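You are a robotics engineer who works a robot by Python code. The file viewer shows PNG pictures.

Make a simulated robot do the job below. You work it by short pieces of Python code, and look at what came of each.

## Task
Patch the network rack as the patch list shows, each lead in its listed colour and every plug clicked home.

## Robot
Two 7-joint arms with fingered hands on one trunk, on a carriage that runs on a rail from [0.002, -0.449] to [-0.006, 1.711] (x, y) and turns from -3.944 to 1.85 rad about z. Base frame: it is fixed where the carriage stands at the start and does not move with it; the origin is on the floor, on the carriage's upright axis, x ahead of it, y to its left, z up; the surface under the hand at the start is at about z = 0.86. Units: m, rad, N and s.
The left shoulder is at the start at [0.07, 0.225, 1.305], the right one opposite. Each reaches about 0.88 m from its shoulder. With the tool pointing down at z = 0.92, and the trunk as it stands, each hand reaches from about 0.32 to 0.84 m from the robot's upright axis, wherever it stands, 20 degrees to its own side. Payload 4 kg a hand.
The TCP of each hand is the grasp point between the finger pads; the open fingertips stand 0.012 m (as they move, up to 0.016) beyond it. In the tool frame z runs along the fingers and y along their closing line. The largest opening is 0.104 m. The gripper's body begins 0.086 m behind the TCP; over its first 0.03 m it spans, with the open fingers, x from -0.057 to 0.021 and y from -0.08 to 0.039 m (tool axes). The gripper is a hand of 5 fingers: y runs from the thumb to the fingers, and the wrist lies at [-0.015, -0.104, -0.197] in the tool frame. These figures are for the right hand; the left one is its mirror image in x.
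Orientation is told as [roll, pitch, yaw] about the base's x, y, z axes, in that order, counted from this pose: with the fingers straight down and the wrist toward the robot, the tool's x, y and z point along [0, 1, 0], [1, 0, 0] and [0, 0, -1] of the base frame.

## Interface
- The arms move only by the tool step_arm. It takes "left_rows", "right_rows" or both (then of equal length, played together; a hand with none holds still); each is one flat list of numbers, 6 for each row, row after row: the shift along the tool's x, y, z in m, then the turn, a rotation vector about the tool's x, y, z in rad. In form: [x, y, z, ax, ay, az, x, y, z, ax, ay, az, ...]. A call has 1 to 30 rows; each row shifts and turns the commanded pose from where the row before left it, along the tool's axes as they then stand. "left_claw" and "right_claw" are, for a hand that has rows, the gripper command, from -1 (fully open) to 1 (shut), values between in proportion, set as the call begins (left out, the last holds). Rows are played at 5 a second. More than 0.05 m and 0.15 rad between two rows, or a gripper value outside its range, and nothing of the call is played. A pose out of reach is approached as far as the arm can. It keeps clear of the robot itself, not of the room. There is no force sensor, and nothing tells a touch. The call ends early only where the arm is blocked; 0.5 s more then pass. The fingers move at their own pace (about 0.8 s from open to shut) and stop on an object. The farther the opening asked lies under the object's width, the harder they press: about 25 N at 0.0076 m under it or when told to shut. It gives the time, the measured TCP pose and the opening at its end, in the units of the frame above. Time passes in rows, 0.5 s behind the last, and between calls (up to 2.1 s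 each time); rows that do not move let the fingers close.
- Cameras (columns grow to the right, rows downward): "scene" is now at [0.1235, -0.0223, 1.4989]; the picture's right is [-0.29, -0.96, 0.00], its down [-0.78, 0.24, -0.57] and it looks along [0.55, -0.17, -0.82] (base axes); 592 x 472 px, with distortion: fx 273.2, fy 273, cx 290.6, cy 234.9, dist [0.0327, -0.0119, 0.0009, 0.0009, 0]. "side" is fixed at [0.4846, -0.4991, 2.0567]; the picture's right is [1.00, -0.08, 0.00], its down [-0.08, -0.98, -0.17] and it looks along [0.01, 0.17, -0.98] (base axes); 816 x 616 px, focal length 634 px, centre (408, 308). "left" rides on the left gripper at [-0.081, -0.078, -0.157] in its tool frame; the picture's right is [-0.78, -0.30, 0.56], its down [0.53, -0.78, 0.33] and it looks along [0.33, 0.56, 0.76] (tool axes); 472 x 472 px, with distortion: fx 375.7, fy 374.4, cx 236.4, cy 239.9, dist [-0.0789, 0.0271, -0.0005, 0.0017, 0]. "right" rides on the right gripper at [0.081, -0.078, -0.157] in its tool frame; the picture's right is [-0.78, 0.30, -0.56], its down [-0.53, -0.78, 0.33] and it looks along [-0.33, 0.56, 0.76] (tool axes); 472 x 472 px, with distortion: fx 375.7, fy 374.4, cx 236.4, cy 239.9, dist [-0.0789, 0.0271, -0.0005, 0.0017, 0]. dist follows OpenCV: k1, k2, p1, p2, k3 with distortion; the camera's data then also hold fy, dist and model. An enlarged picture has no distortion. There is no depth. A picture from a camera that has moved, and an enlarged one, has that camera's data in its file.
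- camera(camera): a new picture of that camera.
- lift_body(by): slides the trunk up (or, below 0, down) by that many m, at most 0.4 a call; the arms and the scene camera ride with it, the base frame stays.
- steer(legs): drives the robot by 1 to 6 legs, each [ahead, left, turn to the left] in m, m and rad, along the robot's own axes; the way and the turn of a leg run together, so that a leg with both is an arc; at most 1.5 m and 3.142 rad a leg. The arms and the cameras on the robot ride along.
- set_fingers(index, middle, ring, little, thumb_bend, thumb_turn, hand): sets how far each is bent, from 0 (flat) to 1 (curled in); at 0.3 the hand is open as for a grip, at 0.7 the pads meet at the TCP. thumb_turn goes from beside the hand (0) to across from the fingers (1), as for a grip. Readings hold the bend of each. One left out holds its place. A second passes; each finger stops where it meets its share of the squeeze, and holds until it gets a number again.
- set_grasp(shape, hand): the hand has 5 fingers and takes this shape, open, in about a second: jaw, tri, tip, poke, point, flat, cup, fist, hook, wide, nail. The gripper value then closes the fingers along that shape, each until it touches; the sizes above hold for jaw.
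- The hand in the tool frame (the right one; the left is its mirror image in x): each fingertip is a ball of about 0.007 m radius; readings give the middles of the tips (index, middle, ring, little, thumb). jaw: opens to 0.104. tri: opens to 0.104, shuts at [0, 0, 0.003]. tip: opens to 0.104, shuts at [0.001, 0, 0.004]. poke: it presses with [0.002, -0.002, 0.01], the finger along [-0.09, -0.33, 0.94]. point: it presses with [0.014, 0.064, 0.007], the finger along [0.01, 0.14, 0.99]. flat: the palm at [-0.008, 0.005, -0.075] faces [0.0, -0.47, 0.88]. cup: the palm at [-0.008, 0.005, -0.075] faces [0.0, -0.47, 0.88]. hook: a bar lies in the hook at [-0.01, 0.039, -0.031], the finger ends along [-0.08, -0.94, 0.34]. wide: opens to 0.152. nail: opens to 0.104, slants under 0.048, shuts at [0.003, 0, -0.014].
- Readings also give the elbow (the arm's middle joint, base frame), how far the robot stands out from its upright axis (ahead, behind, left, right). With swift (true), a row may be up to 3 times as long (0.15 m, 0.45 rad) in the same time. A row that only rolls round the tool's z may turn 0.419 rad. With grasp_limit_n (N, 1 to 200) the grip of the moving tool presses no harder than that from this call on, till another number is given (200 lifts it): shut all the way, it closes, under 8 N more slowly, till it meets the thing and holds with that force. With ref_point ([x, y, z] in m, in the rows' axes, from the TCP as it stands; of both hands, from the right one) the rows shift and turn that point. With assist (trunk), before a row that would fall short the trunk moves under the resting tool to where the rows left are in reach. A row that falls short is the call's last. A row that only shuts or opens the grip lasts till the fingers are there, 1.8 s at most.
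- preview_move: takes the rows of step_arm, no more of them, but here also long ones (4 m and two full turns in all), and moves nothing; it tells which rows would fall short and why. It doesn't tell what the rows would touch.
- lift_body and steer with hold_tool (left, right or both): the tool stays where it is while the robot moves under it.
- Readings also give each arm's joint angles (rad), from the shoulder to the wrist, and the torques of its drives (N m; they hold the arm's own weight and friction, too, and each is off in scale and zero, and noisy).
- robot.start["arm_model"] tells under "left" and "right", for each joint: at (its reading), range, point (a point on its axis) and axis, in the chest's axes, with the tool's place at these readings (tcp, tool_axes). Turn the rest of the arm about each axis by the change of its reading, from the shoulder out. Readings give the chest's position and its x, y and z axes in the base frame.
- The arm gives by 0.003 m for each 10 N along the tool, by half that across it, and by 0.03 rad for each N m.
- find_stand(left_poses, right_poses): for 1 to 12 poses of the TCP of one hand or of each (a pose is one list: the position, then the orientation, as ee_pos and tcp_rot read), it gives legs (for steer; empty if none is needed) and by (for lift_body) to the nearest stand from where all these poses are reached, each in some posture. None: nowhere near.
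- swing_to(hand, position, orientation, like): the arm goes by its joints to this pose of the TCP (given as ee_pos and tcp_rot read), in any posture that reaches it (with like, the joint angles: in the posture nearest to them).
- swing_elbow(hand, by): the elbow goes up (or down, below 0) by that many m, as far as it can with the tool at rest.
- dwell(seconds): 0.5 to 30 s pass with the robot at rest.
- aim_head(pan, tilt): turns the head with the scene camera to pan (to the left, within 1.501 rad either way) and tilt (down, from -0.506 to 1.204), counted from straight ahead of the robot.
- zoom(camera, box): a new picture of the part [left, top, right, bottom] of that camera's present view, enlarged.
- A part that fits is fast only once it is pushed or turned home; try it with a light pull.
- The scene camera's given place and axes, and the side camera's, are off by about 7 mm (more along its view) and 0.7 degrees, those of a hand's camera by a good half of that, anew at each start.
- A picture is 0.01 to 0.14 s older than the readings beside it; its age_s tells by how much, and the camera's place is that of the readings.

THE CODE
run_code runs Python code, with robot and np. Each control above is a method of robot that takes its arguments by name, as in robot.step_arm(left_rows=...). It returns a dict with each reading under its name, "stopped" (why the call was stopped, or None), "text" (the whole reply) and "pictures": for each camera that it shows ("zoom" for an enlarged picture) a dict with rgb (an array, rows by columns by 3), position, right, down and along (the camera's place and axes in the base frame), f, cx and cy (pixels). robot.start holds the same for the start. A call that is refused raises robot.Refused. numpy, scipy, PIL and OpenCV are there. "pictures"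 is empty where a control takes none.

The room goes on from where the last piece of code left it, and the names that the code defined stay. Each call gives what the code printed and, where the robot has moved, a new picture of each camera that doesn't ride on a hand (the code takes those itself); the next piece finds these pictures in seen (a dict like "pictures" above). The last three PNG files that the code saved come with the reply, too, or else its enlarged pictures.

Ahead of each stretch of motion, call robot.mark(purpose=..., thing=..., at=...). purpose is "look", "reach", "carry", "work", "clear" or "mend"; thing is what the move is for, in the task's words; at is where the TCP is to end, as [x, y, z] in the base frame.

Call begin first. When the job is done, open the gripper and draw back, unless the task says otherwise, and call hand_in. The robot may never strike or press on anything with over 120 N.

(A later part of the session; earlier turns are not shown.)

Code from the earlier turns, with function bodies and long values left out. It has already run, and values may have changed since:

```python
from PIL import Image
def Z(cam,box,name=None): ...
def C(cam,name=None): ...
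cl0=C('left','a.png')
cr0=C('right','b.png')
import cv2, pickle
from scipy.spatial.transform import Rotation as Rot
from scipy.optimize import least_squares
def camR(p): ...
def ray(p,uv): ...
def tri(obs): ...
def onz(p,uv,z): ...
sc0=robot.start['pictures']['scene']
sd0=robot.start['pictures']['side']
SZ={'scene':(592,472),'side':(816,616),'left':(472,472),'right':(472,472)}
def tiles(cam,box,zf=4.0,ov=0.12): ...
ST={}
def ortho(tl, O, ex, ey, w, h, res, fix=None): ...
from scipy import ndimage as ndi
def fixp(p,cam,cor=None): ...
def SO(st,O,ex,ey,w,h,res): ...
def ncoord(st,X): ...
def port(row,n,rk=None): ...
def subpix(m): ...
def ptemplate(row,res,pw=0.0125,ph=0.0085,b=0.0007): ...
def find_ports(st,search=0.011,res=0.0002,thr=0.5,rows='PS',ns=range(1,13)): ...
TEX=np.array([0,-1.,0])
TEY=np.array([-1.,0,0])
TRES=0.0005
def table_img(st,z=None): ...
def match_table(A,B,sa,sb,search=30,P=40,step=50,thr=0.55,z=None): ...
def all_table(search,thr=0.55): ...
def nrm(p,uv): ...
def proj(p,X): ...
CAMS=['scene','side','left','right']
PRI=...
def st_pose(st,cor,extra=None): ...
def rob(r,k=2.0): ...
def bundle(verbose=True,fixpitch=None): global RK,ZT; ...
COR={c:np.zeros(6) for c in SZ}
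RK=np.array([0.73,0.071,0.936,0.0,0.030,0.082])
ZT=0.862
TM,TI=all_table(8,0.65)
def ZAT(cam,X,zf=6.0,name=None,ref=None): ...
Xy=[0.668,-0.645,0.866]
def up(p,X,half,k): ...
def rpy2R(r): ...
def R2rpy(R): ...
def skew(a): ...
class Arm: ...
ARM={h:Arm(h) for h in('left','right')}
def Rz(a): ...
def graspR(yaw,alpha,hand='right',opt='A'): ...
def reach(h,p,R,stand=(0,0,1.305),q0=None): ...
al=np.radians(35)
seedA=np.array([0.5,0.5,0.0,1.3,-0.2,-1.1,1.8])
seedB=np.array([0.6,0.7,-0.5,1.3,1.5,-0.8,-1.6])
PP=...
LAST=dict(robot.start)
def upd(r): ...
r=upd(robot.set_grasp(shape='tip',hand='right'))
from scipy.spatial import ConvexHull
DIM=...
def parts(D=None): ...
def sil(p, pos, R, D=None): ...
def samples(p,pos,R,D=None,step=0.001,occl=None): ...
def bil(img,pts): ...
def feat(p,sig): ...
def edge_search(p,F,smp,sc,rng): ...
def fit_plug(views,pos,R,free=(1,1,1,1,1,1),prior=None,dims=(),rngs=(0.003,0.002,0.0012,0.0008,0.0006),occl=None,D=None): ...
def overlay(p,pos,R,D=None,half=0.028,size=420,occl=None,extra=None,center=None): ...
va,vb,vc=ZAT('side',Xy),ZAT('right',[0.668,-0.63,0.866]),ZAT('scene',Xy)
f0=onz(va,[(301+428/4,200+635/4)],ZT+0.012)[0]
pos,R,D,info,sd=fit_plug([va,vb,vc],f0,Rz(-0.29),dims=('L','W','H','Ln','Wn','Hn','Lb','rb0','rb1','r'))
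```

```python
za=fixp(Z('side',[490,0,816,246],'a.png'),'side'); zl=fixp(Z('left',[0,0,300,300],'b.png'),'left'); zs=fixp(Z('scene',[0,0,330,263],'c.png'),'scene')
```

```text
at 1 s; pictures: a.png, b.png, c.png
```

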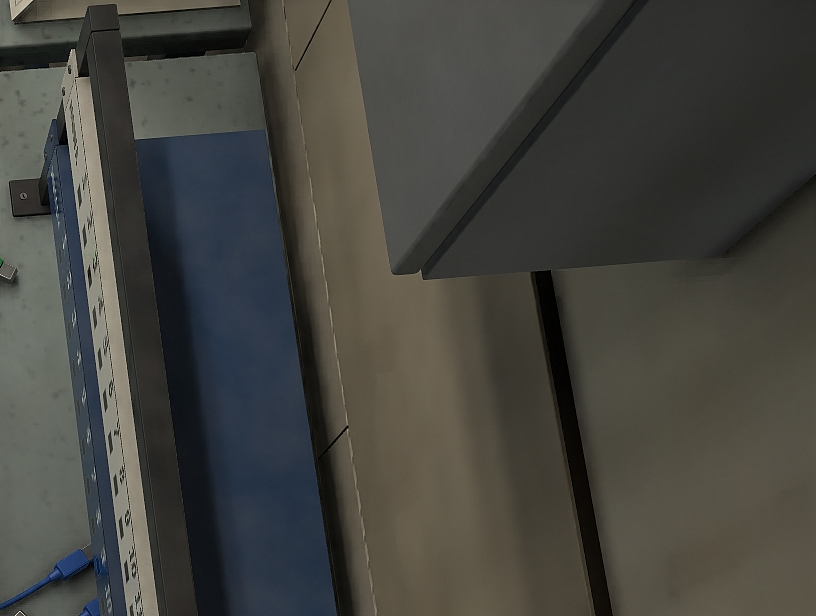

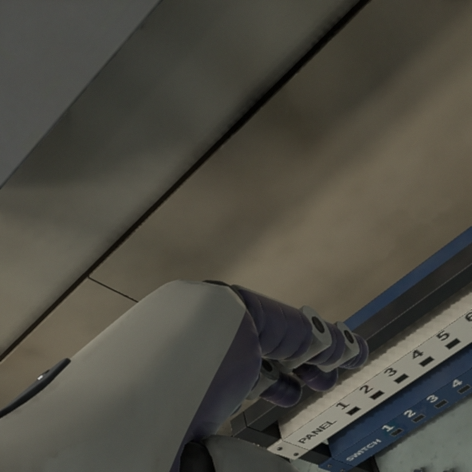

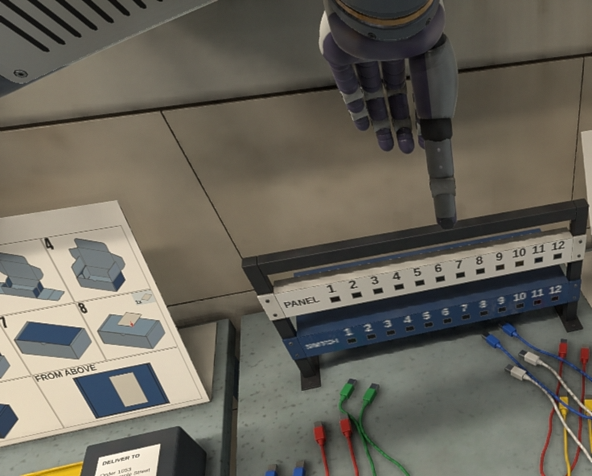

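```python
def line_x(pa,a1,a2,pb,b):
    o,d=ray(pa,[a1,a2]); n=np.cross(d[0],d[1]); o2,d2=ray(pb,b); return o2+d2[0]*((o-o2)@n/(d2[0]@n))
print('cabinet lower front edge',line_x(za,(391,270),(350,0),zl,(80,92)))
print('top bar front-left corner',tri([(za,(79,6)),(zs,(242,260))]))
for z in (1.07,1.08,1.09): print(z,onz(za,[(79,6),(191,610),(120,4)],z))
ST['side0']['ref']=sd0
top=SO(ST['side0'],[0.78,0.26,ZT+0.010],TEX,TEY,0.30,0.28,0.0004)
im=top.copy()
for k in range(0,8):
    cv2.line(im,(k*100,0),(k*100,8),(255,255,255));cv2.line(im,(0,k*100),(8,k*100),(255,255,255))
Image.fromarray(im).save('a.png')
```

```text
cabinet lower front edge [0.7987 0.0086 1.3529]
top bar front-left corner (array([0.7298, 0.1682, 1.1044]), [np.float64(0.00098149869573304), np.float64(0.0009814986957329313)])
1.07 [[ 0.7384  0.1912  1.07  ]
 [ 0.7612 -0.242   1.07  ]
 [ 0.7666  0.1904  1.07  ]]
1.08 [[ 0.7358  0.1842  1.08  ]
 [ 0.7584 -0.2446  1.08  ]
 [ 0.7638  0.1834  1.08  ]]
1.09 [[ 0.7332  0.1771  1.09  ]
 [ 0.7556 -0.2472  1.09  ]
 [ 0.7609  0.1763  1.09  ]]
at 1 s; pictures: a.png
```

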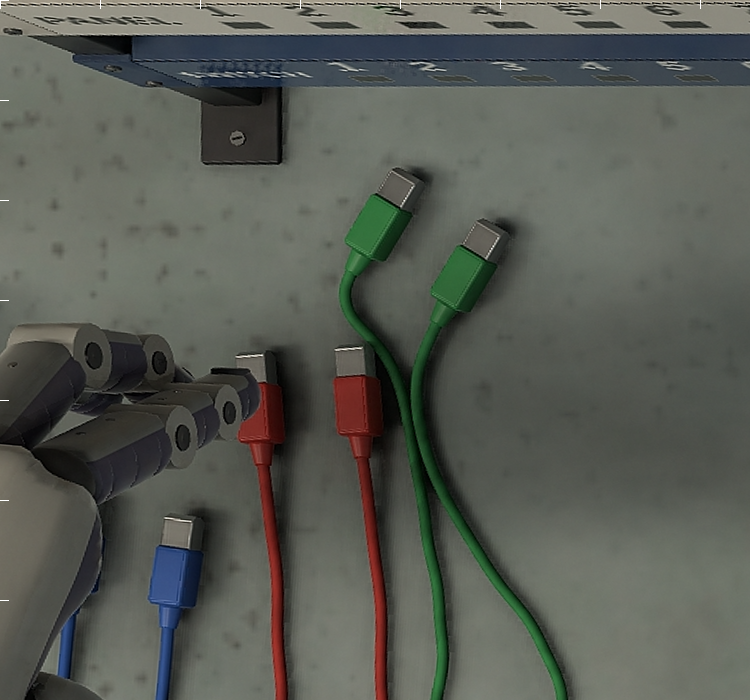

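```python
DIM.update(L=0.023,W=0.0142,H=0.012,r=0.0012,Ln=0.013,Wn=0.0117,Hn=0.008,Lb=0.0095,rb0=0.0048,rb1=0.0031)
def ypr(R): return Rot.from_matrix(R).as_euler('ZYX')
g0=np.array([0.678,0.069,ZT+0.006])
vs=[ZAT('side',g0),ZAT('left',g0),ZAT('scene',g0)]
pos,R,D,info,sd=fit_plug(vs,g0,Rz(-0.52),prior=[.005,.005,.001,.05,.05,.2])
print(pos,pos[2]-ZT,ypr(R),info)
Image.fromarray(np.hstack([overlay(p,pos,R) for p in vs])).save('a.png')
PL=(pos,R)
robot.mark(purpose='reach',thing='plug of the green lead',at=[float(a) for a in np.round(pos+R@[-0.013,0,0],3)])
r=upd(robot.steer(legs=[[0,0.32,0]]))
for k in ('clock','robot x, y, heading','chest position','chest axes','right_ee_pos','right_tcp_rot','left_ee_pos','left_tcp_rot'): print(k,r[k])
```

```text
[0.6795 0.0709 0.8667] 0.005109301034631697 [-0.5257  0.0305  0.1905] [(0.91, 97), (0.85, 109), (0.69, 101)]
clock 3.8
robot x, y, heading [0.0017, 0.3263, -0.0]
chest position [-0.0009, 0.3228, 1.3043]
chest axes [[1.0, -0.0034, 0.0001], [0.0034, 1.0, 0.0009], [-0.0001, -0.0009, 1.0]]
right_ee_pos [0.3902, -0.0947, 1.2955]
right_tcp_rot [0.001, 0.0, -0.005]
left_ee_pos [0.5158, 0.2577, 1.2939]
left_tcp_rot [0.0, 0.0, 0.0]
at 4 s; pictures: scene, side, a.png
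```

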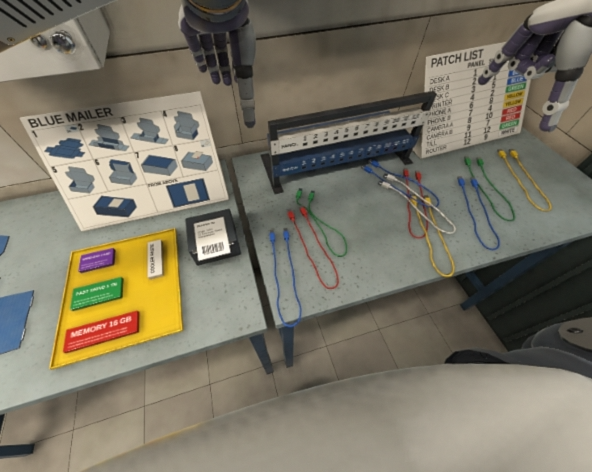

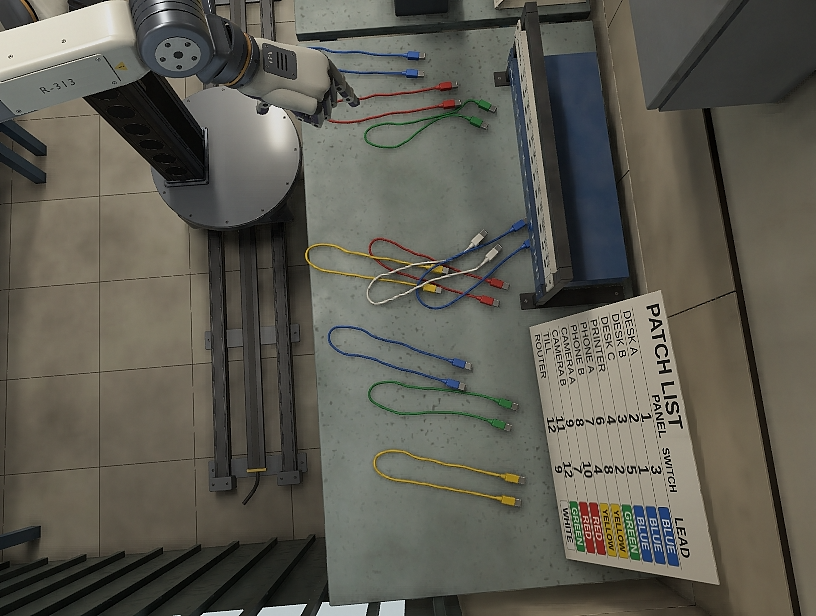

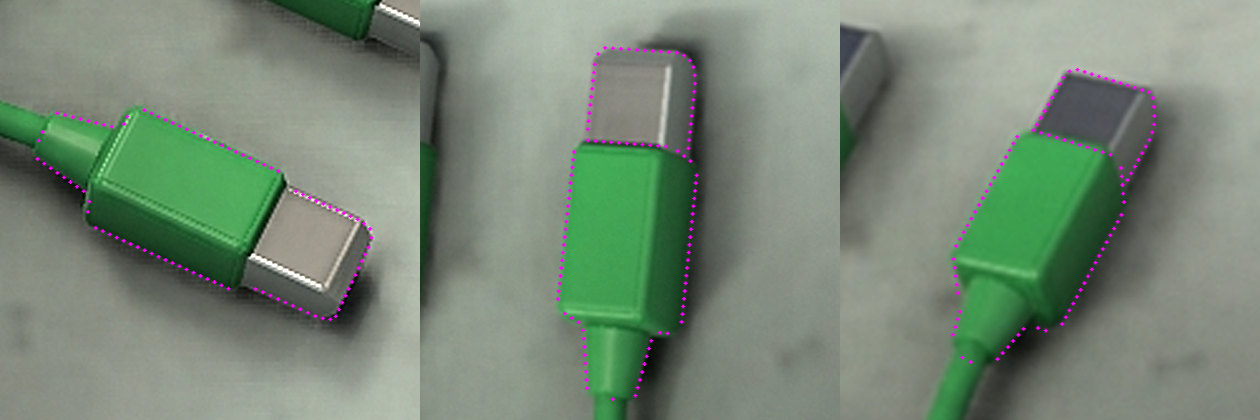

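```python
def add_station(name,cam,box,zf,table=True,ports=True,search=0.006):
    st=dict(cam=cam,tiles=tiles(cam,box,zf),tcp=(np.array(LAST.get(cam+'_ee_pos',[0,0,0])),np.array(LAST.get(cam+'_tcp_rot',[0,0,0]))),q=LAST.get(cam+'_joint angles'))
    ST[name]=st
    st['ports']=find_ports(st,search=search,thr=0.8) if ports else {}
    print(name,'ports',len(st['ports']),np.round(np.median([b[2] for b in st['ports'].values()],0)*1e3,2) if st['ports'] else '')
    if table:
        m=match_table(TI['side0'],table_img(st),ST['side0'],st,search=int(search/TRES),thr=0.65,z=ZT_TI); TM['side0',name]=m
        d=np.array([a[4] for a in m]); print(' table',len(m),np.median(d,0)*1e3 if len(m) else '')
    return st
ST['side0']['tiles']=tiles('side',[290,0,640,600],4)
def refresh_side():
    global ZT_TI
    TI['side0']=table_img(ST['side0']); ZT_TI=ZT
refresh_side()
add_station('scene1','scene',[260,110,560,320],5)
add_station('right1','right',[0,0,330,472],3.5)
pr=C('right'); pl=C('left')
for h,p in(('right',pr),('left',pl)):
    Rt=rpy2R(LAST[h+'_tcp_rot']); print(h,Rt.T@(p['position']-np.array(LAST[h+'_ee_pos'])),(Rt.T@camR(p)).T)
for h,p in(('right',cr0),('left',cl0)):
    Rt=rpy2R(robot.start[h+'_tcp_rot']); print(h,Rt.T@(p['position']-np.array(robot.start[h+'_ee_pos'])),(Rt.T@camR(p)).T)
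print(pr['position']-cr0['position'],pl['position']-cl0['position'],ST['scene1']['tiles'][0]['position']-sc0['position'])
for p,q in((pr,cr0),(pl,cl0),(ST['scene1']['tiles'][0],sc0)): print(Rot.from_matrix(camR(p)@camR(q).T).as_rotvec()*1e3)
Image.fromarray(np.hstack([pr['rgb'],pl['rgb']])).save('a.png')
```

```text
scene1 ports 24 [ 0.   -0.09 -0.78]
 table 248 [-0.9082  0.8324  0.    ]
right1 ports 20 [-0.    2.13 -1.06]
 table 147 [-0.9336  2.4961  0.    ]
right [ 0.0835 -0.0782 -0.1569] [[-0.7757  0.2979 -0.5564]
 [-0.537  -0.7746  0.334 ]
 [-0.3315  0.5579  0.7608]]
left [-0.0802 -0.0774 -0.157 ] [[-0.7762 -0.2976  0.5558]
 [ 0.5354 -0.7767  0.3318]
 [ 0.3329  0.5551  0.7622]]
right [ 0.0824 -0.0779 -0.1561] [[-0.7759  0.2956 -0.5572]
 [-0.5348 -0.7768  0.3326]
 [-0.3345  0.5561  0.7608]]
left [-0.0797 -0.0768 -0.16  ] [[-0.7762 -0.2962  0.5566]
 [ 0.5339 -0.7783  0.3304]
 [ 0.3353  0.5536  0.7623]]
[-0.0027  0.3237  0.0001] [-0.0013  0.3224  0.0004] [-0.0008  0.3232  0.    ]
[ 2.4359 -0.8375 -2.5028]
[-0.3469  0.091  -4.426 ]
[ 0.8297 -0.1029 -3.4562]
at 4 s; pictures: a.png
```

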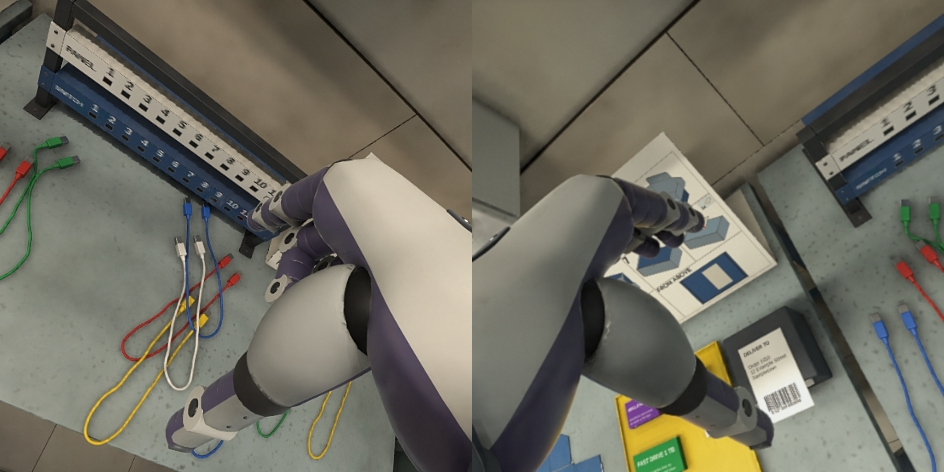

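```python
import inspect
EXP=np.array([.001]*3+[.002]*3)
def bundle(verbose=True):
    global RK,ZT
    keys=list(ST); ek=[k for k in keys if ST[k]['cam']!='side']
    TMa={k:(np.array([m[0] for m in v]),np.array([m[1] for m in v])) for k,v in TM.items() if len(v)}
    def unpack(x):
        return {c:x[6*i:6*i+6] for i,c in enumerate(CAMS)},x[24:30],x[30],{k:x[31+6*i:37+6*i] for i,k in enumerate(ek)}
    PN={k:(np.array([a[1]-1 for a in ST[k]['ports']]),np.array([a[0]=='P' for a in ST[k]['ports']]),np.array([b[0] for b in ST[k]['ports'].values()])) for k in keys if ST[k].get('ports')}
    def res(x,parts=False):
        cor,rk,zt,ex=unpack(x); P={k:st_pose(ST[k],cor,ex.get(k)) for k in keys}; r={}
        r['pri']=np.concatenate([cor[c]/PRI[c] for c in CAMS])
        r['ex']=np.concatenate([ex[k]/EXP for k in ek])
        sc=0.031/rk[4]; v=np.array([-np.sin(rk[3]),np.cos(rk[3]),0])
        for k,(n,isP,ob) in PN.items():
            o,R=P[k]; X=rk[:3]-np.outer(n*rk[4],v)+np.outer(isP*rk[5],[0,0,1]); c=(X-o)@R
            r['p'+k]=rob(((c[:,:2]/c[:,2:]-ob)*c[:,2:]).ravel()*sc/0.00008)
        for (a,b),(na,nb) in TMa.items():
            Xs=[]
            for k,n in((a,na),(b,nb)):
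                o,R=P[k];d=np.c_[n,np.ones(len(n))]@R.T; Xs.append(o+d*((zt-o[2])/d[:,2])[:,None])
            r['t'+a+b]=rob((Xs[0]-Xs[1])[:,:2].ravel()*sc/0.0005)
        if parts: return r
        return np.concatenate(list(r.values()))
    x0=np.concatenate([COR[c] for c in CAMS]+[RK,[ZT]]+[ST[k].get('ex',np.zeros(6)) for k in ek])
    s=least_squares(res,x0,x_scale=0.001,method='lm')
    cor,RK,ZT,ex=unpack(s.x)
    for c in CAMS: COR[c]=cor[c].copy()
    for k in ek: ST[k]['ex']=ex[k].copy()
    sd=np.sqrt(np.diag(np.linalg.pinv(s.jac.T@s.jac)))
    if verbose:
        for i,c in enumerate(CAMS): print(c,np.round(COR[c]*1e3,1),'+-',np.round(sd[6*i:6*i+6]*1e3,1))
        print('RK',[round(float(a),5) for a in RK],'+-',np.round(sd[24:30]*1e3,2),'ZT',round(ZT,5),round(sd[30]*1e3,2))
        print({k:round(float(np.sqrt(np.mean(v**2))),2) for k,v in res(s.x,True).items()})
        for k in ek: print(' ',k,np.round(ex[k]*1e3,1))
def fixp(p,cam,ex=None):
    c=COR[cam]; R=camR(p); q=dict(p); R2=R@Rot.from_rotvec(c[3:]).as_matrix(); o=np.array(p['position'])+R@c[:3]
    if ex is not None: o=o+ex[:3]; R2=Rot.from_rotvec(ex[3:]).as_matrix()@R2
    q['position']=o; q['right'],q['down'],q['along']=R2.T
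    return q
def SO(st,O,ex,ey,w,h,res): return ortho(st['tiles'],O,ex,ey,w,h,res,fix=lambda p:fixp(p,st['cam'],st.get('ex')))
def ncoord(st,X):
    q=fixp(st['tiles'][0],st['cam'],st.get('ex')); c=(np.atleast_2d(X)-q['position'])@camR(q); return c[:,:2]/c[:,2:]
bundle()
ALPHA=np.radians(35)
STAND=(0.323,0,1.305)
Rg=graspR(-0.52,ALPHA); pg=np.array([0.668,0.078,0.872]); ppre=pg+[-0.04,0,0.12]
q,e,m,P=reach('right',ppre,Rg,STAND,seedA); print(q,e,m,P[3])
q2,e,m,P=reach('right',pg,Rg,STAND,q); print(q2,e,m,P[3])
q0=np.array(LAST['right_joint angles'])
for t in np.linspace(0,1,9):
    tt,RR,P,A=ARM['right'].fk(q0+(q-q0)*t); print(round(t,2),tt+[0,0.323,1.305],P[3]+[0,0.323,1.305],P[5]+[0,0.323,1.305])
def cur(h='right'): return np.array(LAST[h+'_ee_pos']),rpy2R(LAST[h+'_tcp_rot'])
def poses2rows(p0,R0,poses):
    rows=[]
    for p,R in poses:
        rows+=list(R0.T@(p-p0))+list(Rot.from_matrix(R0.T@R).as_rotvec()); p0,R0=p,R
    return [float(round(a,6)) for a in rows]
def lerp(a,b,t): return a[0]+(b[0]-a[0])*t, a[1]@Rot.from_rotvec(Rot.from_matrix(a[1].T@b[1]).as_rotvec()*t).as_matrix()
a=cur(); rows=poses2rows(*a,[lerp(a,(ppre,Rg),t) for t in np.arange(1,19)/18])
print(robot.preview_move(right_rows=rows)['text'])
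```

```text
scene [ -0.5  -1.6  -1.2  -3.8 -10.6  -6.5] +- [2.3 2.2 2.9 1.4 1.9 2.3]
side [ 2.4  0.2  3.3 -0.5 -1.9 -1.9] +- [2.4 2.1 3.2 0.4 0.7 2.3]
left [-1.4  1.2 -2.3 -1.5  2.6  0.8] +- [2.1 2.  2.8 2.3 2.  2.5]
right [ 0.5  1.3  3.1  0.7 -9.   3.1] +- [2.1 2.  2.8 1.9 1.6 2.2]
RK [0.735, 0.08211, 0.92951, 0.0045, 0.03089, 0.08469] +- [2.52 2.25 3.09 2.35 0.09 0.25] ZT 0.86079 3.2
{'pri': 0.51, 'ex': 0.3, 'pscene0': 0.35, 'pleft0': 0.22, 'pright0': 0.28, 'pscene1': 0.24, 'pright1': 0.2, 'tside0scene0': 0.55, 'tside0left0': 0.52, 'tside0right0': 0.53, 'tscene0left0': 0.45, 'tscene0right0': 0.6, 'tside0scene1': 0.43, 'tside0right1': 0.55}
  scene0 [ 0.  -0.1  0.   0.6 -0.1  0.1]
  left0 [-0.1  0.2  0.1 -0.1  0.3 -0.1]
  right0 [-0.6 -0.  -0.1  2.1 -0.5  0.5]
  scene1 [ 0.   0.1  0.  -0.4  0.2  0.3]
  right1 [ 0.5 -0.1 -0.  -1.1  0.8 -0.4]
[ 0.5923 -0.28   -0.0422  1.3385 -1.1122 -1.8002  2.1285] 1.499408573166616e-16 0.1214503573466788 [0.2688 0.1928 1.0452]
[ 0.6969 -0.2148 -0.0429  0.7996 -0.9928 -1.5703  2.5072] 4.98894046099366e-16 0.1866365459421421 [0.2984 0.1714 1.0632]
0.0 [ 0.3925 -0.0941  1.2964] [-0.0261 -0.1736  1.4868] [ 0.2879 -0.1091  1.4936]
0.12 [ 0.4539 -0.1322  1.2755] [ 0.025  -0.2233  1.4086] [ 0.3289 -0.1357  1.461 ]
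0.25 [ 0.5195 -0.1625  1.2469] [ 0.0822 -0.242   1.3216] [ 0.3743 -0.1502  1.4167]
0.38 [ 0.5802 -0.1809  1.2073] [ 0.14   -0.2278  1.2342] [ 0.4227 -0.1474  1.3626]
0.5 [ 0.6286 -0.1814  1.1552] [ 0.193  -0.182   1.1549] [ 0.4712 -0.1222  1.3027]
0.62 [ 0.6593 -0.1572  1.0947] [ 0.2358 -0.1091  1.0913] [ 0.5157 -0.071   1.243 ]
0.75 [ 0.6692 -0.1037  1.0371] [ 0.2644 -0.0161  1.0496] [0.551  0.0073 1.1913]
0.88 [ 0.6579 -0.0226  0.998 ] [0.2758 0.0879 1.0337] [0.5713 0.1101 1.156 ]
1.0 [0.628 0.078 0.992] [0.2688 0.1928 1.0452] [0.5711 0.2309 1.1451]
right hand would fall short: row 16, 17, 18 (row 16: joint 6, 7 at its end (1 is at the shoulder); short by 0.007 m and 0.035 rad; another posture of the arm reaches the last pose; with assist the robot looks for a place from which the rows are in reach)
right fingertips at the last pose, as now bent (base frame): [[0.601, 0.028, 0.991], [0.601, 0.1, 1.026], [0.587, 0.111, 1.023], [0.576, 0.119, 1.023], [0.659, 0.131, 0.991]]
at 4 s; pictures: scene, side
```

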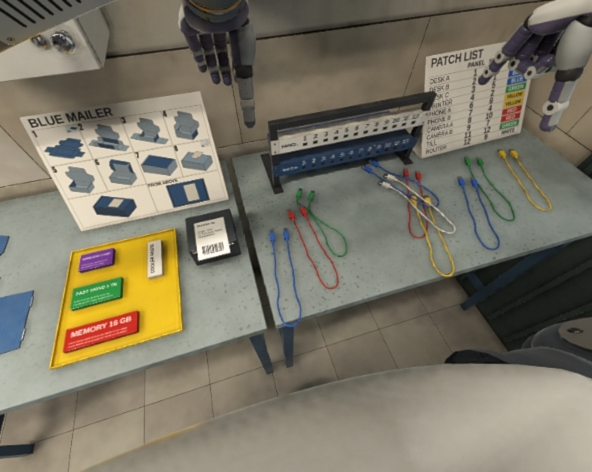

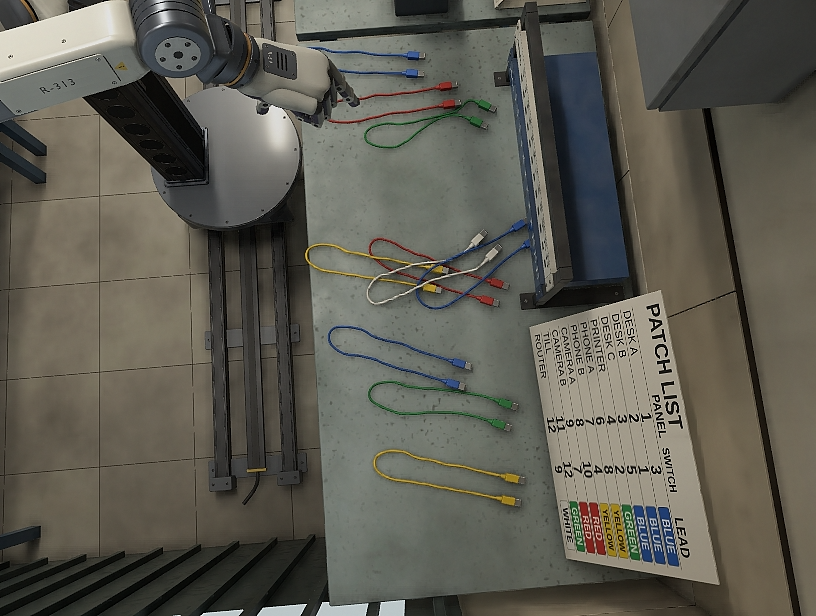

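```python
ppre=np.array([0.615,0.075,0.985])
q,e,m,P=reach('right',ppre,Rg,STAND,seedA); print(q,m)
for t in np.linspace(0.3,1,8):
    tt,RR,P,A=ARM['right'].fk(q0+(q-q0)*t); c=np.array([0,0.323,1.305])
    print(round(t,2),'idx',tt+c+RR@[0,0.065,0.005],'thumb',tt+c+RR@[0,-0.065,0.005],'cam',tt+c+RR@[0.085,-0.085,-0.168])
r=upd(robot.swing_to(hand='right',position=[float(a) for a in ppre],orientation=[float(a) for a in R2rpy(Rg)],like=[float(a) for a in q]))
def show(r=None,h='right'):
    r=r or LAST
    print('t',r['clock'],'pos',r[h+'_ee_pos'],'rot',r[h+'_tcp_rot'],'gap',r[h+'_finger_gap'],'q',r[h+'_joint angles'],'elbow',r[h+'_elbow'],'chest',r['chest position'])
    print('  tips',r[h+'_fingertips'][0],r[h+'_fingertips'][4],'bend',r[h+'_bend'],'tau',r[h+'_joint torques'])
show(); print(R2rpy(Rg))
a=C('right','a.png')
```

```text
[ 0.5446 -0.2791 -0.0481  1.3934 -1.1174 -1.798   2.117 ] 0.12236179976222289
0.3 idx [ 0.6017 -0.1915  1.2347] thumb [ 0.4862 -0.139   1.2064] cam [ 0.456  -0.0615  1.3815]
0.4 idx [ 0.6396 -0.2131  1.2012] thumb [ 0.5404 -0.1353  1.1695] cam [ 0.5103 -0.0675  1.3486]
0.5 idx [ 0.6651 -0.2225  1.1574] thumb [ 0.5889 -0.1211  1.1289] cam [ 0.5601 -0.0655  1.3123]
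0.6 idx [ 0.6761 -0.2144  1.1062] thumb [ 0.6282 -0.0953  1.0859] cam [ 0.6016 -0.0523  1.273 ]
0.7 idx [ 0.672  -0.1853  1.0541] thumb [ 0.6552 -0.0568  1.0438] cam [ 0.6314 -0.0245  1.2333]
0.8 idx [ 0.6539 -0.1345  1.0101] thumb [ 0.668  -0.0053  1.0077] cam [0.6472 0.0207 1.1986]
0.9 idx [ 0.6239 -0.065   0.9834] thumb [0.6658 0.058  0.9844] cam [0.6481 0.0837 1.1756]
1.0 idx [0.5852 0.0172 0.9809] thumb [0.6498 0.13   0.9809] cam [0.634  0.162  1.1714]
t 8.6 pos [0.6146, 0.0758, 0.9851] rot [0.613, -0.002, -2.091] gap 0.1042 q [0.59, -0.054, -0.332, 1.389, -0.794, -1.991, 2.265] elbow [0.2729, 0.1238, 1.0329] chest [-0.0015, 0.3243, 1.3047]
  tips [0.0002, 0.0587, 0.0015] [0.0004, -0.0602, 0.002] bend [0.3, 0.93, 0.95, 0.96, 0.3, 0.97] tau [15.37, -2.11, -0.23, 6.16, -1.02, 0.09, -0.05]
[ 0.6109  0.     -2.0908]
at 9 s; pictures: scene, side, a.png
```

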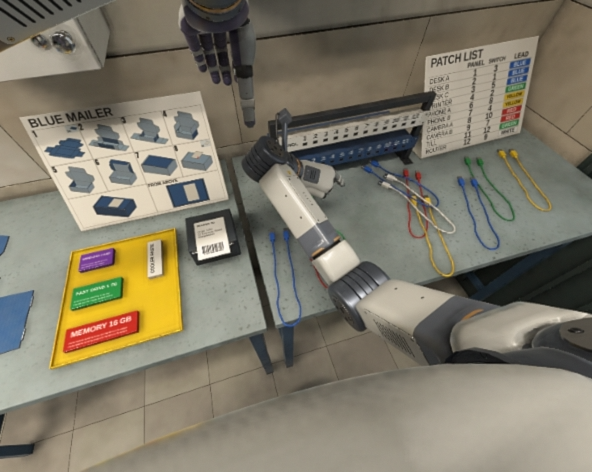

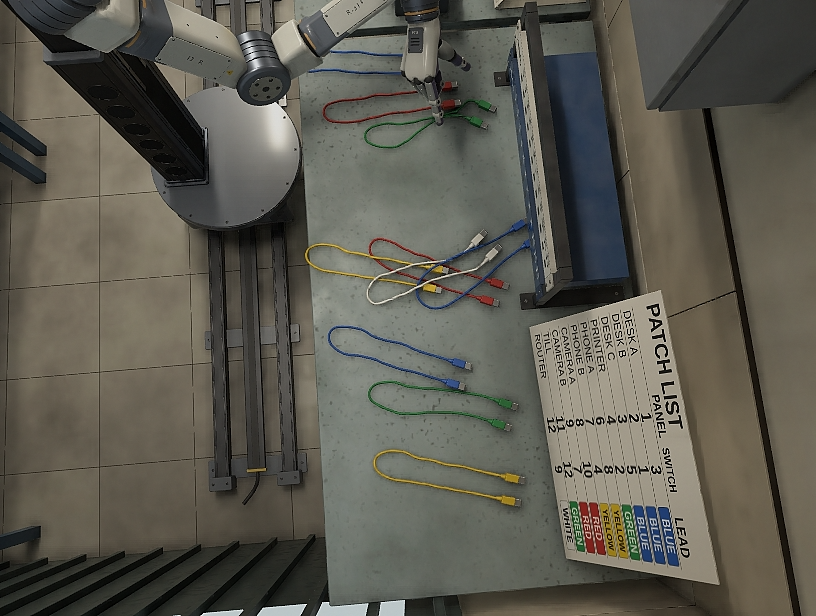

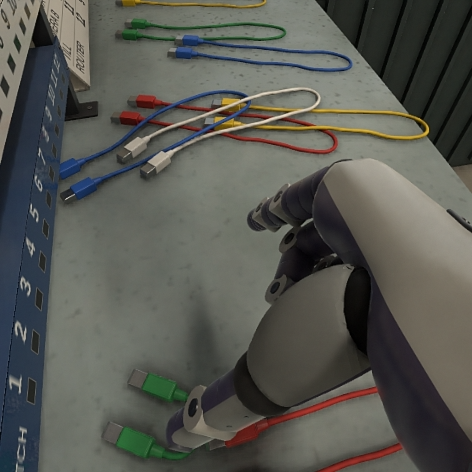

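```python
st=add_station('right2','right',[0,40,360,472],2.5,search=0.008)
print({k:(round(float(v[1]),2),np.round(v[2]*1e3,1)) for k,v in st['ports'].items()})
bundle()
def ZS(st,X,zf=6.0,name=None):
    cam=st['cam']; p=fixp(st['tiles'][0],cam,st.get('ex')); 
    full=st.get('full') or C(cam); st['full']=full
    u,v=proj(fixp(full,cam,st.get('ex')),X)[0]; W,H=SZ[cam]; w,h=W/zf,H/zf
    l=min(max(u-w/2,0),W-w);t=min(max(v-h/2,0),H-h)
    return fixp(Z(cam,[int(round(l)),int(round(t)),int(round(l+w)),int(round(t+h))],name),cam,st.get('ex'))
g1=ZS(st,PL[0]+PL[1]@[-0.008,0,0],5.5); 
Image.fromarray(g1['rgb']).resize((944,944),Image.BICUBIC).save('a.png')
```

```text
right2 ports 2 [-0.03  6.98  6.91]
 table 60 [ 2.5687 -4.3439  0.    ]
{('P', 7): (0.88, array([-0. ,  6.6,  6.9])), ('P', 8): (0.99, array([-0. ,  7.4,  7. ]))}
scene [ 0.5 -4.2 -0.5 -3.9 -9.5 -5.1] +- [1.4 1.5 2.6 1.4 1.8 2.1]
side [ 3.7  2.2  2.  -0.5 -1.7 -0.2] +- [1.3 1.5 2.9 0.4 0.7 1.9]
left [-0.7 -1.3 -2.8 -0.7  3.2  2. ] +- [1.9 1.2 2.1 2.2 2.  2.3]
right [ 3.1  1.   4.  -0.3 -9.4  3.4] +- [1.  1.2 2.4 1.3 1.4 1.9]
RK [0.73696, 0.07927, 0.93043, 0.00277, 0.03089, 0.08469] +- [1.   1.14 2.65 1.96 0.08 0.21] ZT 0.86177 2.72
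{'pri': 0.59, 'ex': 0.42, 'pscene0': 0.35, 'pleft0': 0.24, 'pright0': 0.31, 'pscene1': 0.25, 'pright1': 0.21, 'pright2': 1.22, 'tside0scene0': 0.55, 'tside0left0': 0.53, 'tside0right0': 0.53, 'tscene0left0': 0.45, 'tscene0right0': 0.6, 'tside0scene1': 0.43, 'tside0right1': 0.55, 'tside0right2': 0.41}
  scene0 [-0.2 -0.2  0.   0.6 -0.2  0.1]
  left0 [ 0.1 -0.1  0.2 -0.1  0.3 -0.2]
  right0 [-0.8  0.1 -0.1  2.  -1.2 -0.7]
  scene1 [ 0.3  0.1  0.1 -0.4  0.2  0.3]
  right1 [ 0.8 -0.1  0.  -1.2 -0.  -1.5]
  right2 [-0.4  0.2 -0.2 -0.1 -0.3  2.8]
at 9 s; pictures: a.png
```

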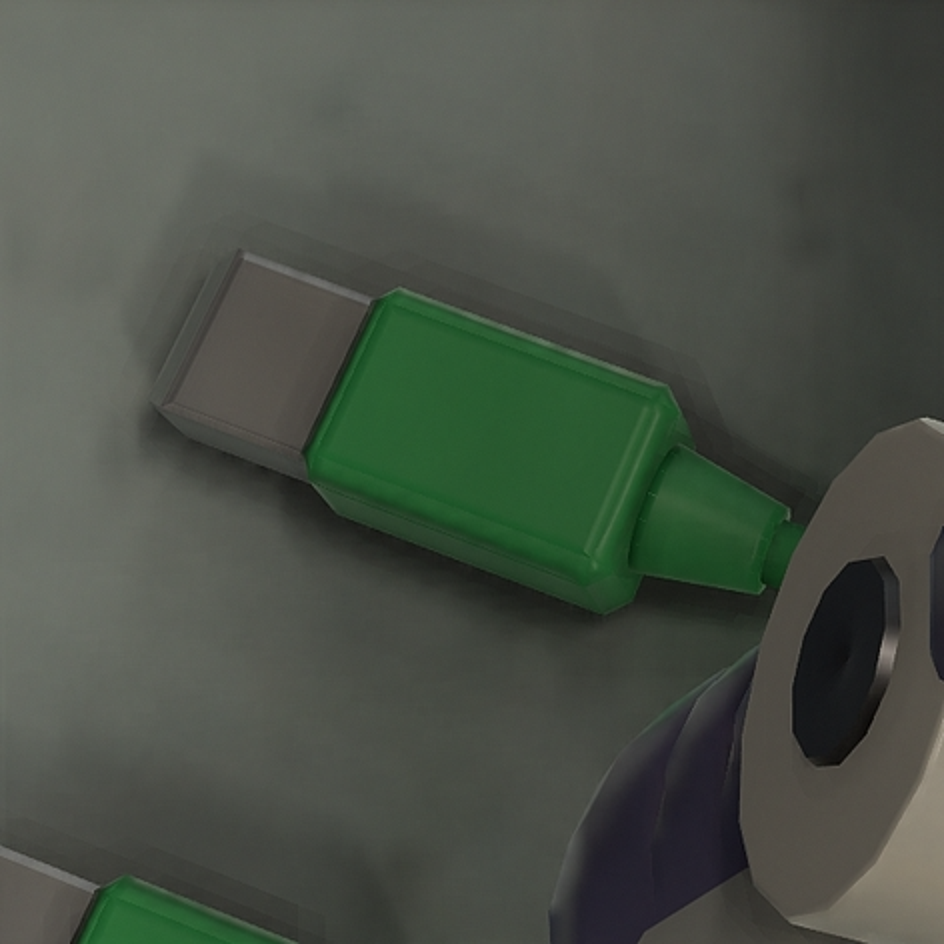

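```python
def rematch(name,search=0.003,thr=0.8):
    st=ST[name]; st['ports']=find_ports(st,search=search,thr=thr)
    m=match_table(TI['side0'],table_img(st,ZT_TI),ST['side0'],st,search=int(search/TRES)+2,thr=0.65,z=ZT_TI); TM['side0',name]=m
    print(name,{k:(round(float(v[1]),2),np.round(v[2][1:]*1e3,1).tolist()) for k,v in st['ports'].items()},len(m))
refresh_side(); rematch('right2',0.004,0.7); bundle()
def raw_of(p,ref):
    q=dict(p); 
    for k in('position','right','down','along'): q[k]=ref[k]
    return q
def refix(p,st): return fixp(raw_of(p,st['tiles'][0]),st['cam'],st.get('ex'))
V=[refix(vs[0],ST['side0']),refix(vs[1],ST['left0']),refix(vs[2],ST['scene0']),refix(g1,ST['right2'])]
def parts(D=None):
    D=D or DIM; c=D['r']; B=[]
    for su in(-1,1):
        for sv in(-1,1):
            for sw in(-1,1):
                for a in((0,c,c),(c,0,c),(c,c,0)):
                    B.append([-D['L']/2+su*(D['L']/2-a[0]),sv*(D['W']/2-a[1]),sw*(D['H']/2-a[2])])
    nose=np.array([[u,sv*(D['Wn']/2-a-e[0]),sw*(D['Hn']/2-b-e[1])] for u,a,b in((0,0,0),(D['Ln']-D['tap'],0,0),(D['Ln'],D['tw'],D['th'])) for sv in(-1,1) for sw in(-1,1) for e in((0.0005,0),(0,0.0005))])
    t=np.linspace(0,2*np.pi,16,endpoint=False)
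    boot=np.array([[u,rr*np.cos(a),rr*np.sin(a)] for u,rr in((-D['L'],D['rb0']),(-D['L']-D['Lb'],D['rb1'])) for a in t])
    return {'body':(np.array(B),0),'nose':(nose,0),'boot':(boot,0)}
DIM.update(L=0.0235,W=0.0145,H=0.0125,r=0.0012)
g0=np.array([0.681,0.069,ZT+0.006])
pos,R,D,info,sd=fit_plug(V,g0,Rz(-0.52),prior=[.005,.005,.002,.01,.05,.2],dims=('L','W','H','Ln','Wn','Hn','Lb','rb0','rb1','r'))
print(pos,pos[2]-ZT,ypr(R),{k:round(float(v)*1e3,2) for k,v in D.items()},info)
Image.fromarray(np.vstack([np.hstack([overlay(p,pos,R,D,size=500) for p in V[:2]]),np.hstack([overlay(p,pos,R,D,size=500) for p in V[2:]])])).save('a.png')
```

```text
right2 {('P', 7): (0.89, [0.1, -0.1]), ('P', 8): (0.98, [0.2, 0.2]), ('S', 1): (0.81, [0.2, 1.6]), ('S', 2): (0.81, [0.3, 1.4]), ('S', 3): (0.82, [0.4, 1.2]), ('S', 4): (0.82, [0.4, 1.0]), ('S', 5): (0.84, [0.4, 0.8]), ('S', 6): (0.84, [0.5, 0.6]), ('S', 7): (0.85, [0.4, 0.5]), ('S', 8): (0.83, [0.4, 0.3]), ('S', 9): (0.86, [0.2, 0.1]), ('S', 10): (0.87, [0.1, -0.0]), ('S', 11): (0.87, [-0.1, -0.2]), ('S', 12): (0.86, [-0.4, -0.4])} 49
scene [ 0.8 -4.4 -0.5 -3.8 -9.6 -5.2] +- [1.4 1.5 2.6 1.4 1.8 2.1]
side [ 3.8  2.5  1.7 -0.5 -1.5 -0.3] +- [1.3 1.5 2.9 0.4 0.7 1.9]
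left [-0.5 -1.6 -3.  -0.6  3.1  1.9] +- [1.9 1.2 2.1 2.2 2.  2.3]
right [ 3.5  1.   4.   0.3 -9.7  2.7] +- [1.  1.2 2.4 1.3 1.4 1.9]
RK [0.73718, 0.079, 0.93053, 0.00285, 0.03089, 0.08469] +- [0.99 1.14 2.65 1.96 0.08 0.21] ZT 0.86179 2.72
{'pri': 0.61, 'ex': 0.54, 'pscene0': 0.36, 'pleft0': 0.23, 'pright0': 0.29, 'pscene1': 0.23, 'pright1': 0.21, 'pright2': 0.55, 'tside0scene0': 0.56, 'tside0left0': 0.52, 'tside0right0': 0.53, 'tscene0left0': 0.45, 'tscene0right0': 0.6, 'tside0scene1': 0.43, 'tside0right1': 0.55, 'tside0right2': 0.29}
  scene0 [-0.2 -0.2  0.   0.6 -0.1  0.1]
  left0 [ 0.1 -0.1  0.2 -0.1  0.3 -0.2]
  right0 [-0.8  0.1 -0.1  1.9 -1.2 -1.5]
  scene1 [ 0.3  0.1  0.1 -0.4  0.2  0.3]
  right1 [ 0.8 -0.  -0.  -1.2 -0.  -2.4]
  right2 [-0.4  0.2 -0.1 -1.   0.2  4.2]
[0.6808 0.0682 0.8676] 0.005813600702363697 [-0.544  -0.0022 -0.0006] {'L': 23.57, 'W': 13.66, 'H': 11.83, 'r': 1.39, 'Ln': 12.86, 'Wn': 11.95, 'Hn': 7.96, 'tap': 2.0, 'tw': 0.3, 'th': 1.0, 'Lb': 9.85, 'rb0': 4.63, 'rb1': 2.61} [(0.93, 98), (0.96, 114), (0.79, 104), (0.96, 112)]
at 9 s; pictures: a.png
```

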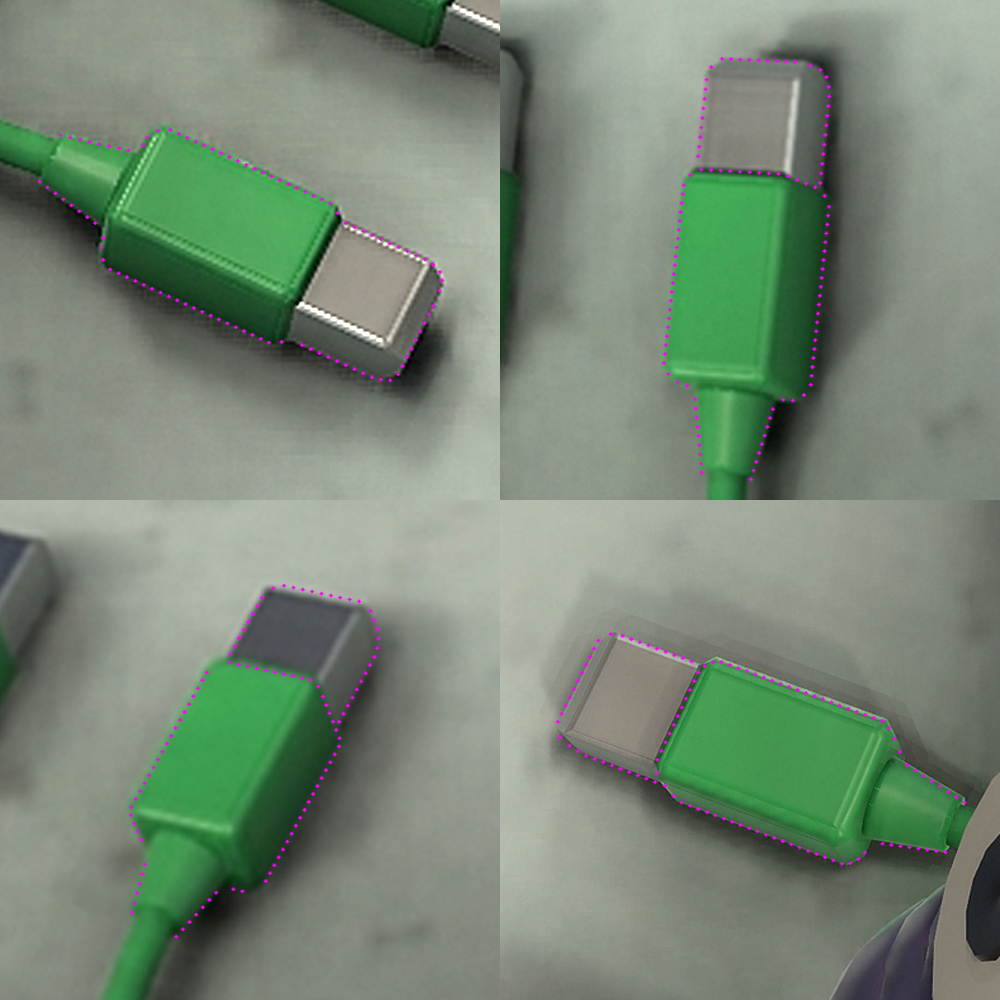

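```python
DIM.update(L=0.0238,W=0.0139,H=0.0119,r=0.0013,Ln=0.0129,Wn=0.0119,Hn=0.008,Lb=0.0098,rb0=0.0046,rb1=0.0027)
from scipy.interpolate import PchipInterpolator
CMD={'right':(ppre.copy(),Rg.copy()),'left':cur('left')}
def claw(op): return float(np.clip(1-op/0.052,-1,1))
def path(h,wps,v=0.03,w=0.12,nmin=2,start=None):
    a=start or CMD[h]; pts=[a]+list(wps)
    rv=np.array([Rot.from_matrix(R@a[1].T).as_rotvec() for p,R in pts]); P=np.array([p for p,R in pts])
    d=np.maximum(np.linalg.norm(np.diff(P,axis=0),axis=1)/v,np.linalg.norm(np.diff(rv,axis=0),axis=1)/w); d=np.maximum(d,1e-6)
    s=np.r_[0,np.cumsum(d)]; Y=np.c_[P,rv]
    f=PchipInterpolator(s,Y)
    n=max(nmin,int(np.ceil(s[-1]*1.3)))
    while True:
        t=np.arange(1,n+1)/n; e=0.45*t+0.55*(3*t**2-2*t**3)
        out=[(y[:3],Rot.from_rotvec(y[3:]).as_matrix()@a[1]) for y in f(e*s[-1])]
        r=np.array(poses2rows(*a,out)).reshape(-1,6)
        if np.linalg.norm(r[:,:3],axis=1).max()<0.048 and np.linalg.norm(r[:,3:],axis=1).max()<0.145: return out
        n+=1
def play(h,poses,op=None,hold=0,check=True,**kw):
    poses=list(poses)+[poses[-1]]*hold
    rows=poses2rows(*CMD[h],poses)
    if check and len(poses)<=30:
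        t=robot.preview_move(**{h+'_rows':rows})['text']
        if 'fall short' in t and 'no row' not in t: print('PREVIEW:',t.split('\n')[0]); raise RuntimeError('would fall short')
    for i in range(0,len(poses),30):
        a={h+'_rows':rows[6*i:6*(i+30)]}
        if op is not None: a[h+'_claw']=claw(op)
        r=upd(robot.step_arm(**a,**kw))
        if r.get('stopped'): print(r['text'][:400]); break
    CMD[h]=poses[-1]
    p,R=cur(h); print(h,len(poses),'rows; read-cmd mm',np.round((p-CMD[h][0])*1e3,1),'mrad',np.round(Rot.from_matrix(R@CMD[h][1].T).as_rotvec()*1e3,1),'gap',r[h+'_finger_gap'],'t',r['clock'])
    return r
def go(h,wps,op=None,v=0.03,w=0.12,nmin=2,hold=0,**kw): return play(h,path(h,wps,v,w,nmin),op,hold,**kw)
TIPC=np.array([0.0005,0,0.004])   # middle between the two tip balls, tool frame
def grasp_pose(pos,R,h='right',alpha=None,back=0.0135,up=0.002):
    Rt=graspR(ypr(R)[0],ALPHA if alpha is None else alpha,h); c=pos+R@[-back,0,0]+[0,0,up]
    return c-Rt@(TIPC*([1,1,1] if h=='right' else [-1,1,1])),Rt
PL=(pos,R); pg,Rg=grasp_pose(*PL); print(pg)
ps=path('right',[(pg+[0,0,0.022],Rg)],nmin=5)
print(robot.preview_move(right_rows=poses2rows(*CMD['right'],ps+[(pg,Rg)]))['text'])
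```

```text
[0.6669 0.0766 0.8726]
every row is in reach
right fingertips at the last pose, as now bent (base frame): [[0.638, 0.026, 0.871], [0.64, 0.098, 0.906], [0.626, 0.11, 0.903], [0.615, 0.117, 0.903], [0.699, 0.127, 0.871]]
at 9 s; pictures: scene, side
```

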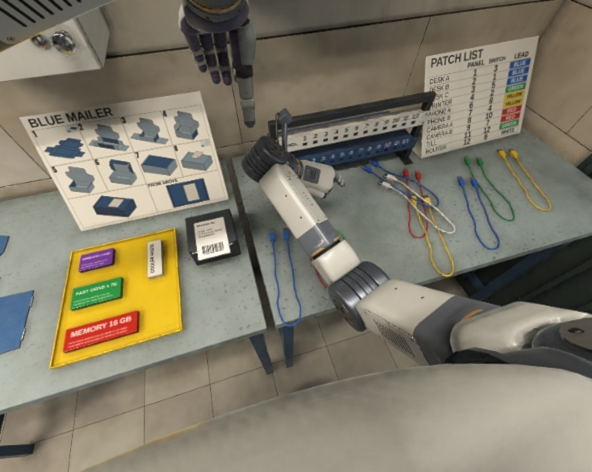

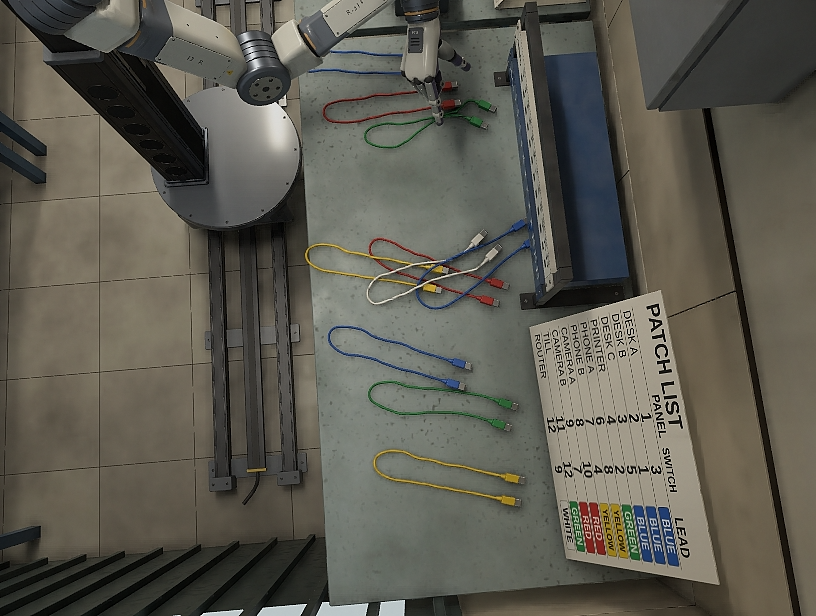

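```python
r=play('right',ps,op=0.024); show()
print(list(r['pictures'].keys()))
st=add_station('right3','right',[0,40,330,472],2.5,search=0.004)
c=pg+[0,0,0.012]
h3=ZS(st,c,2.6,'a.png'); s3=ZAT('side',c+[0,0,0.01],6,'b.png'); e3=ZAT('left',c,5,'c.png')
```

```text
right 5 rows; read-cmd mm [-0.3  0.9  0.4] mrad [-4.  -4.7 -4.2] gap 0.0276 t 10.1
t 10.1 pos [0.6666, 0.0775, 0.895] rot [0.617, -0.001, -2.119] gap 0.0276 q [0.759, -0.023, -0.51, 0.859, -0.513, -1.778, 2.634] elbow [0.3154, 0.112, 1.0698] chest [-0.0013, 0.3242, 1.3044]
  tips [0.0009, 0.0153, 0.0028] [0.001, -0.0204, 0.0021] bend [0.64, 0.93, 0.95, 0.96, 0.59, 1.0] tau [16.58, -1.24, 0.77, 6.16, -0.99, -0.24, -0.12]
[]
right3 ports 1 [ 0.   -1.58 -1.89]
 table 32 [0.3553 0.4988 0.    ]
at 10 s; pictures: scene, side, a.png, b.png, c.png
```

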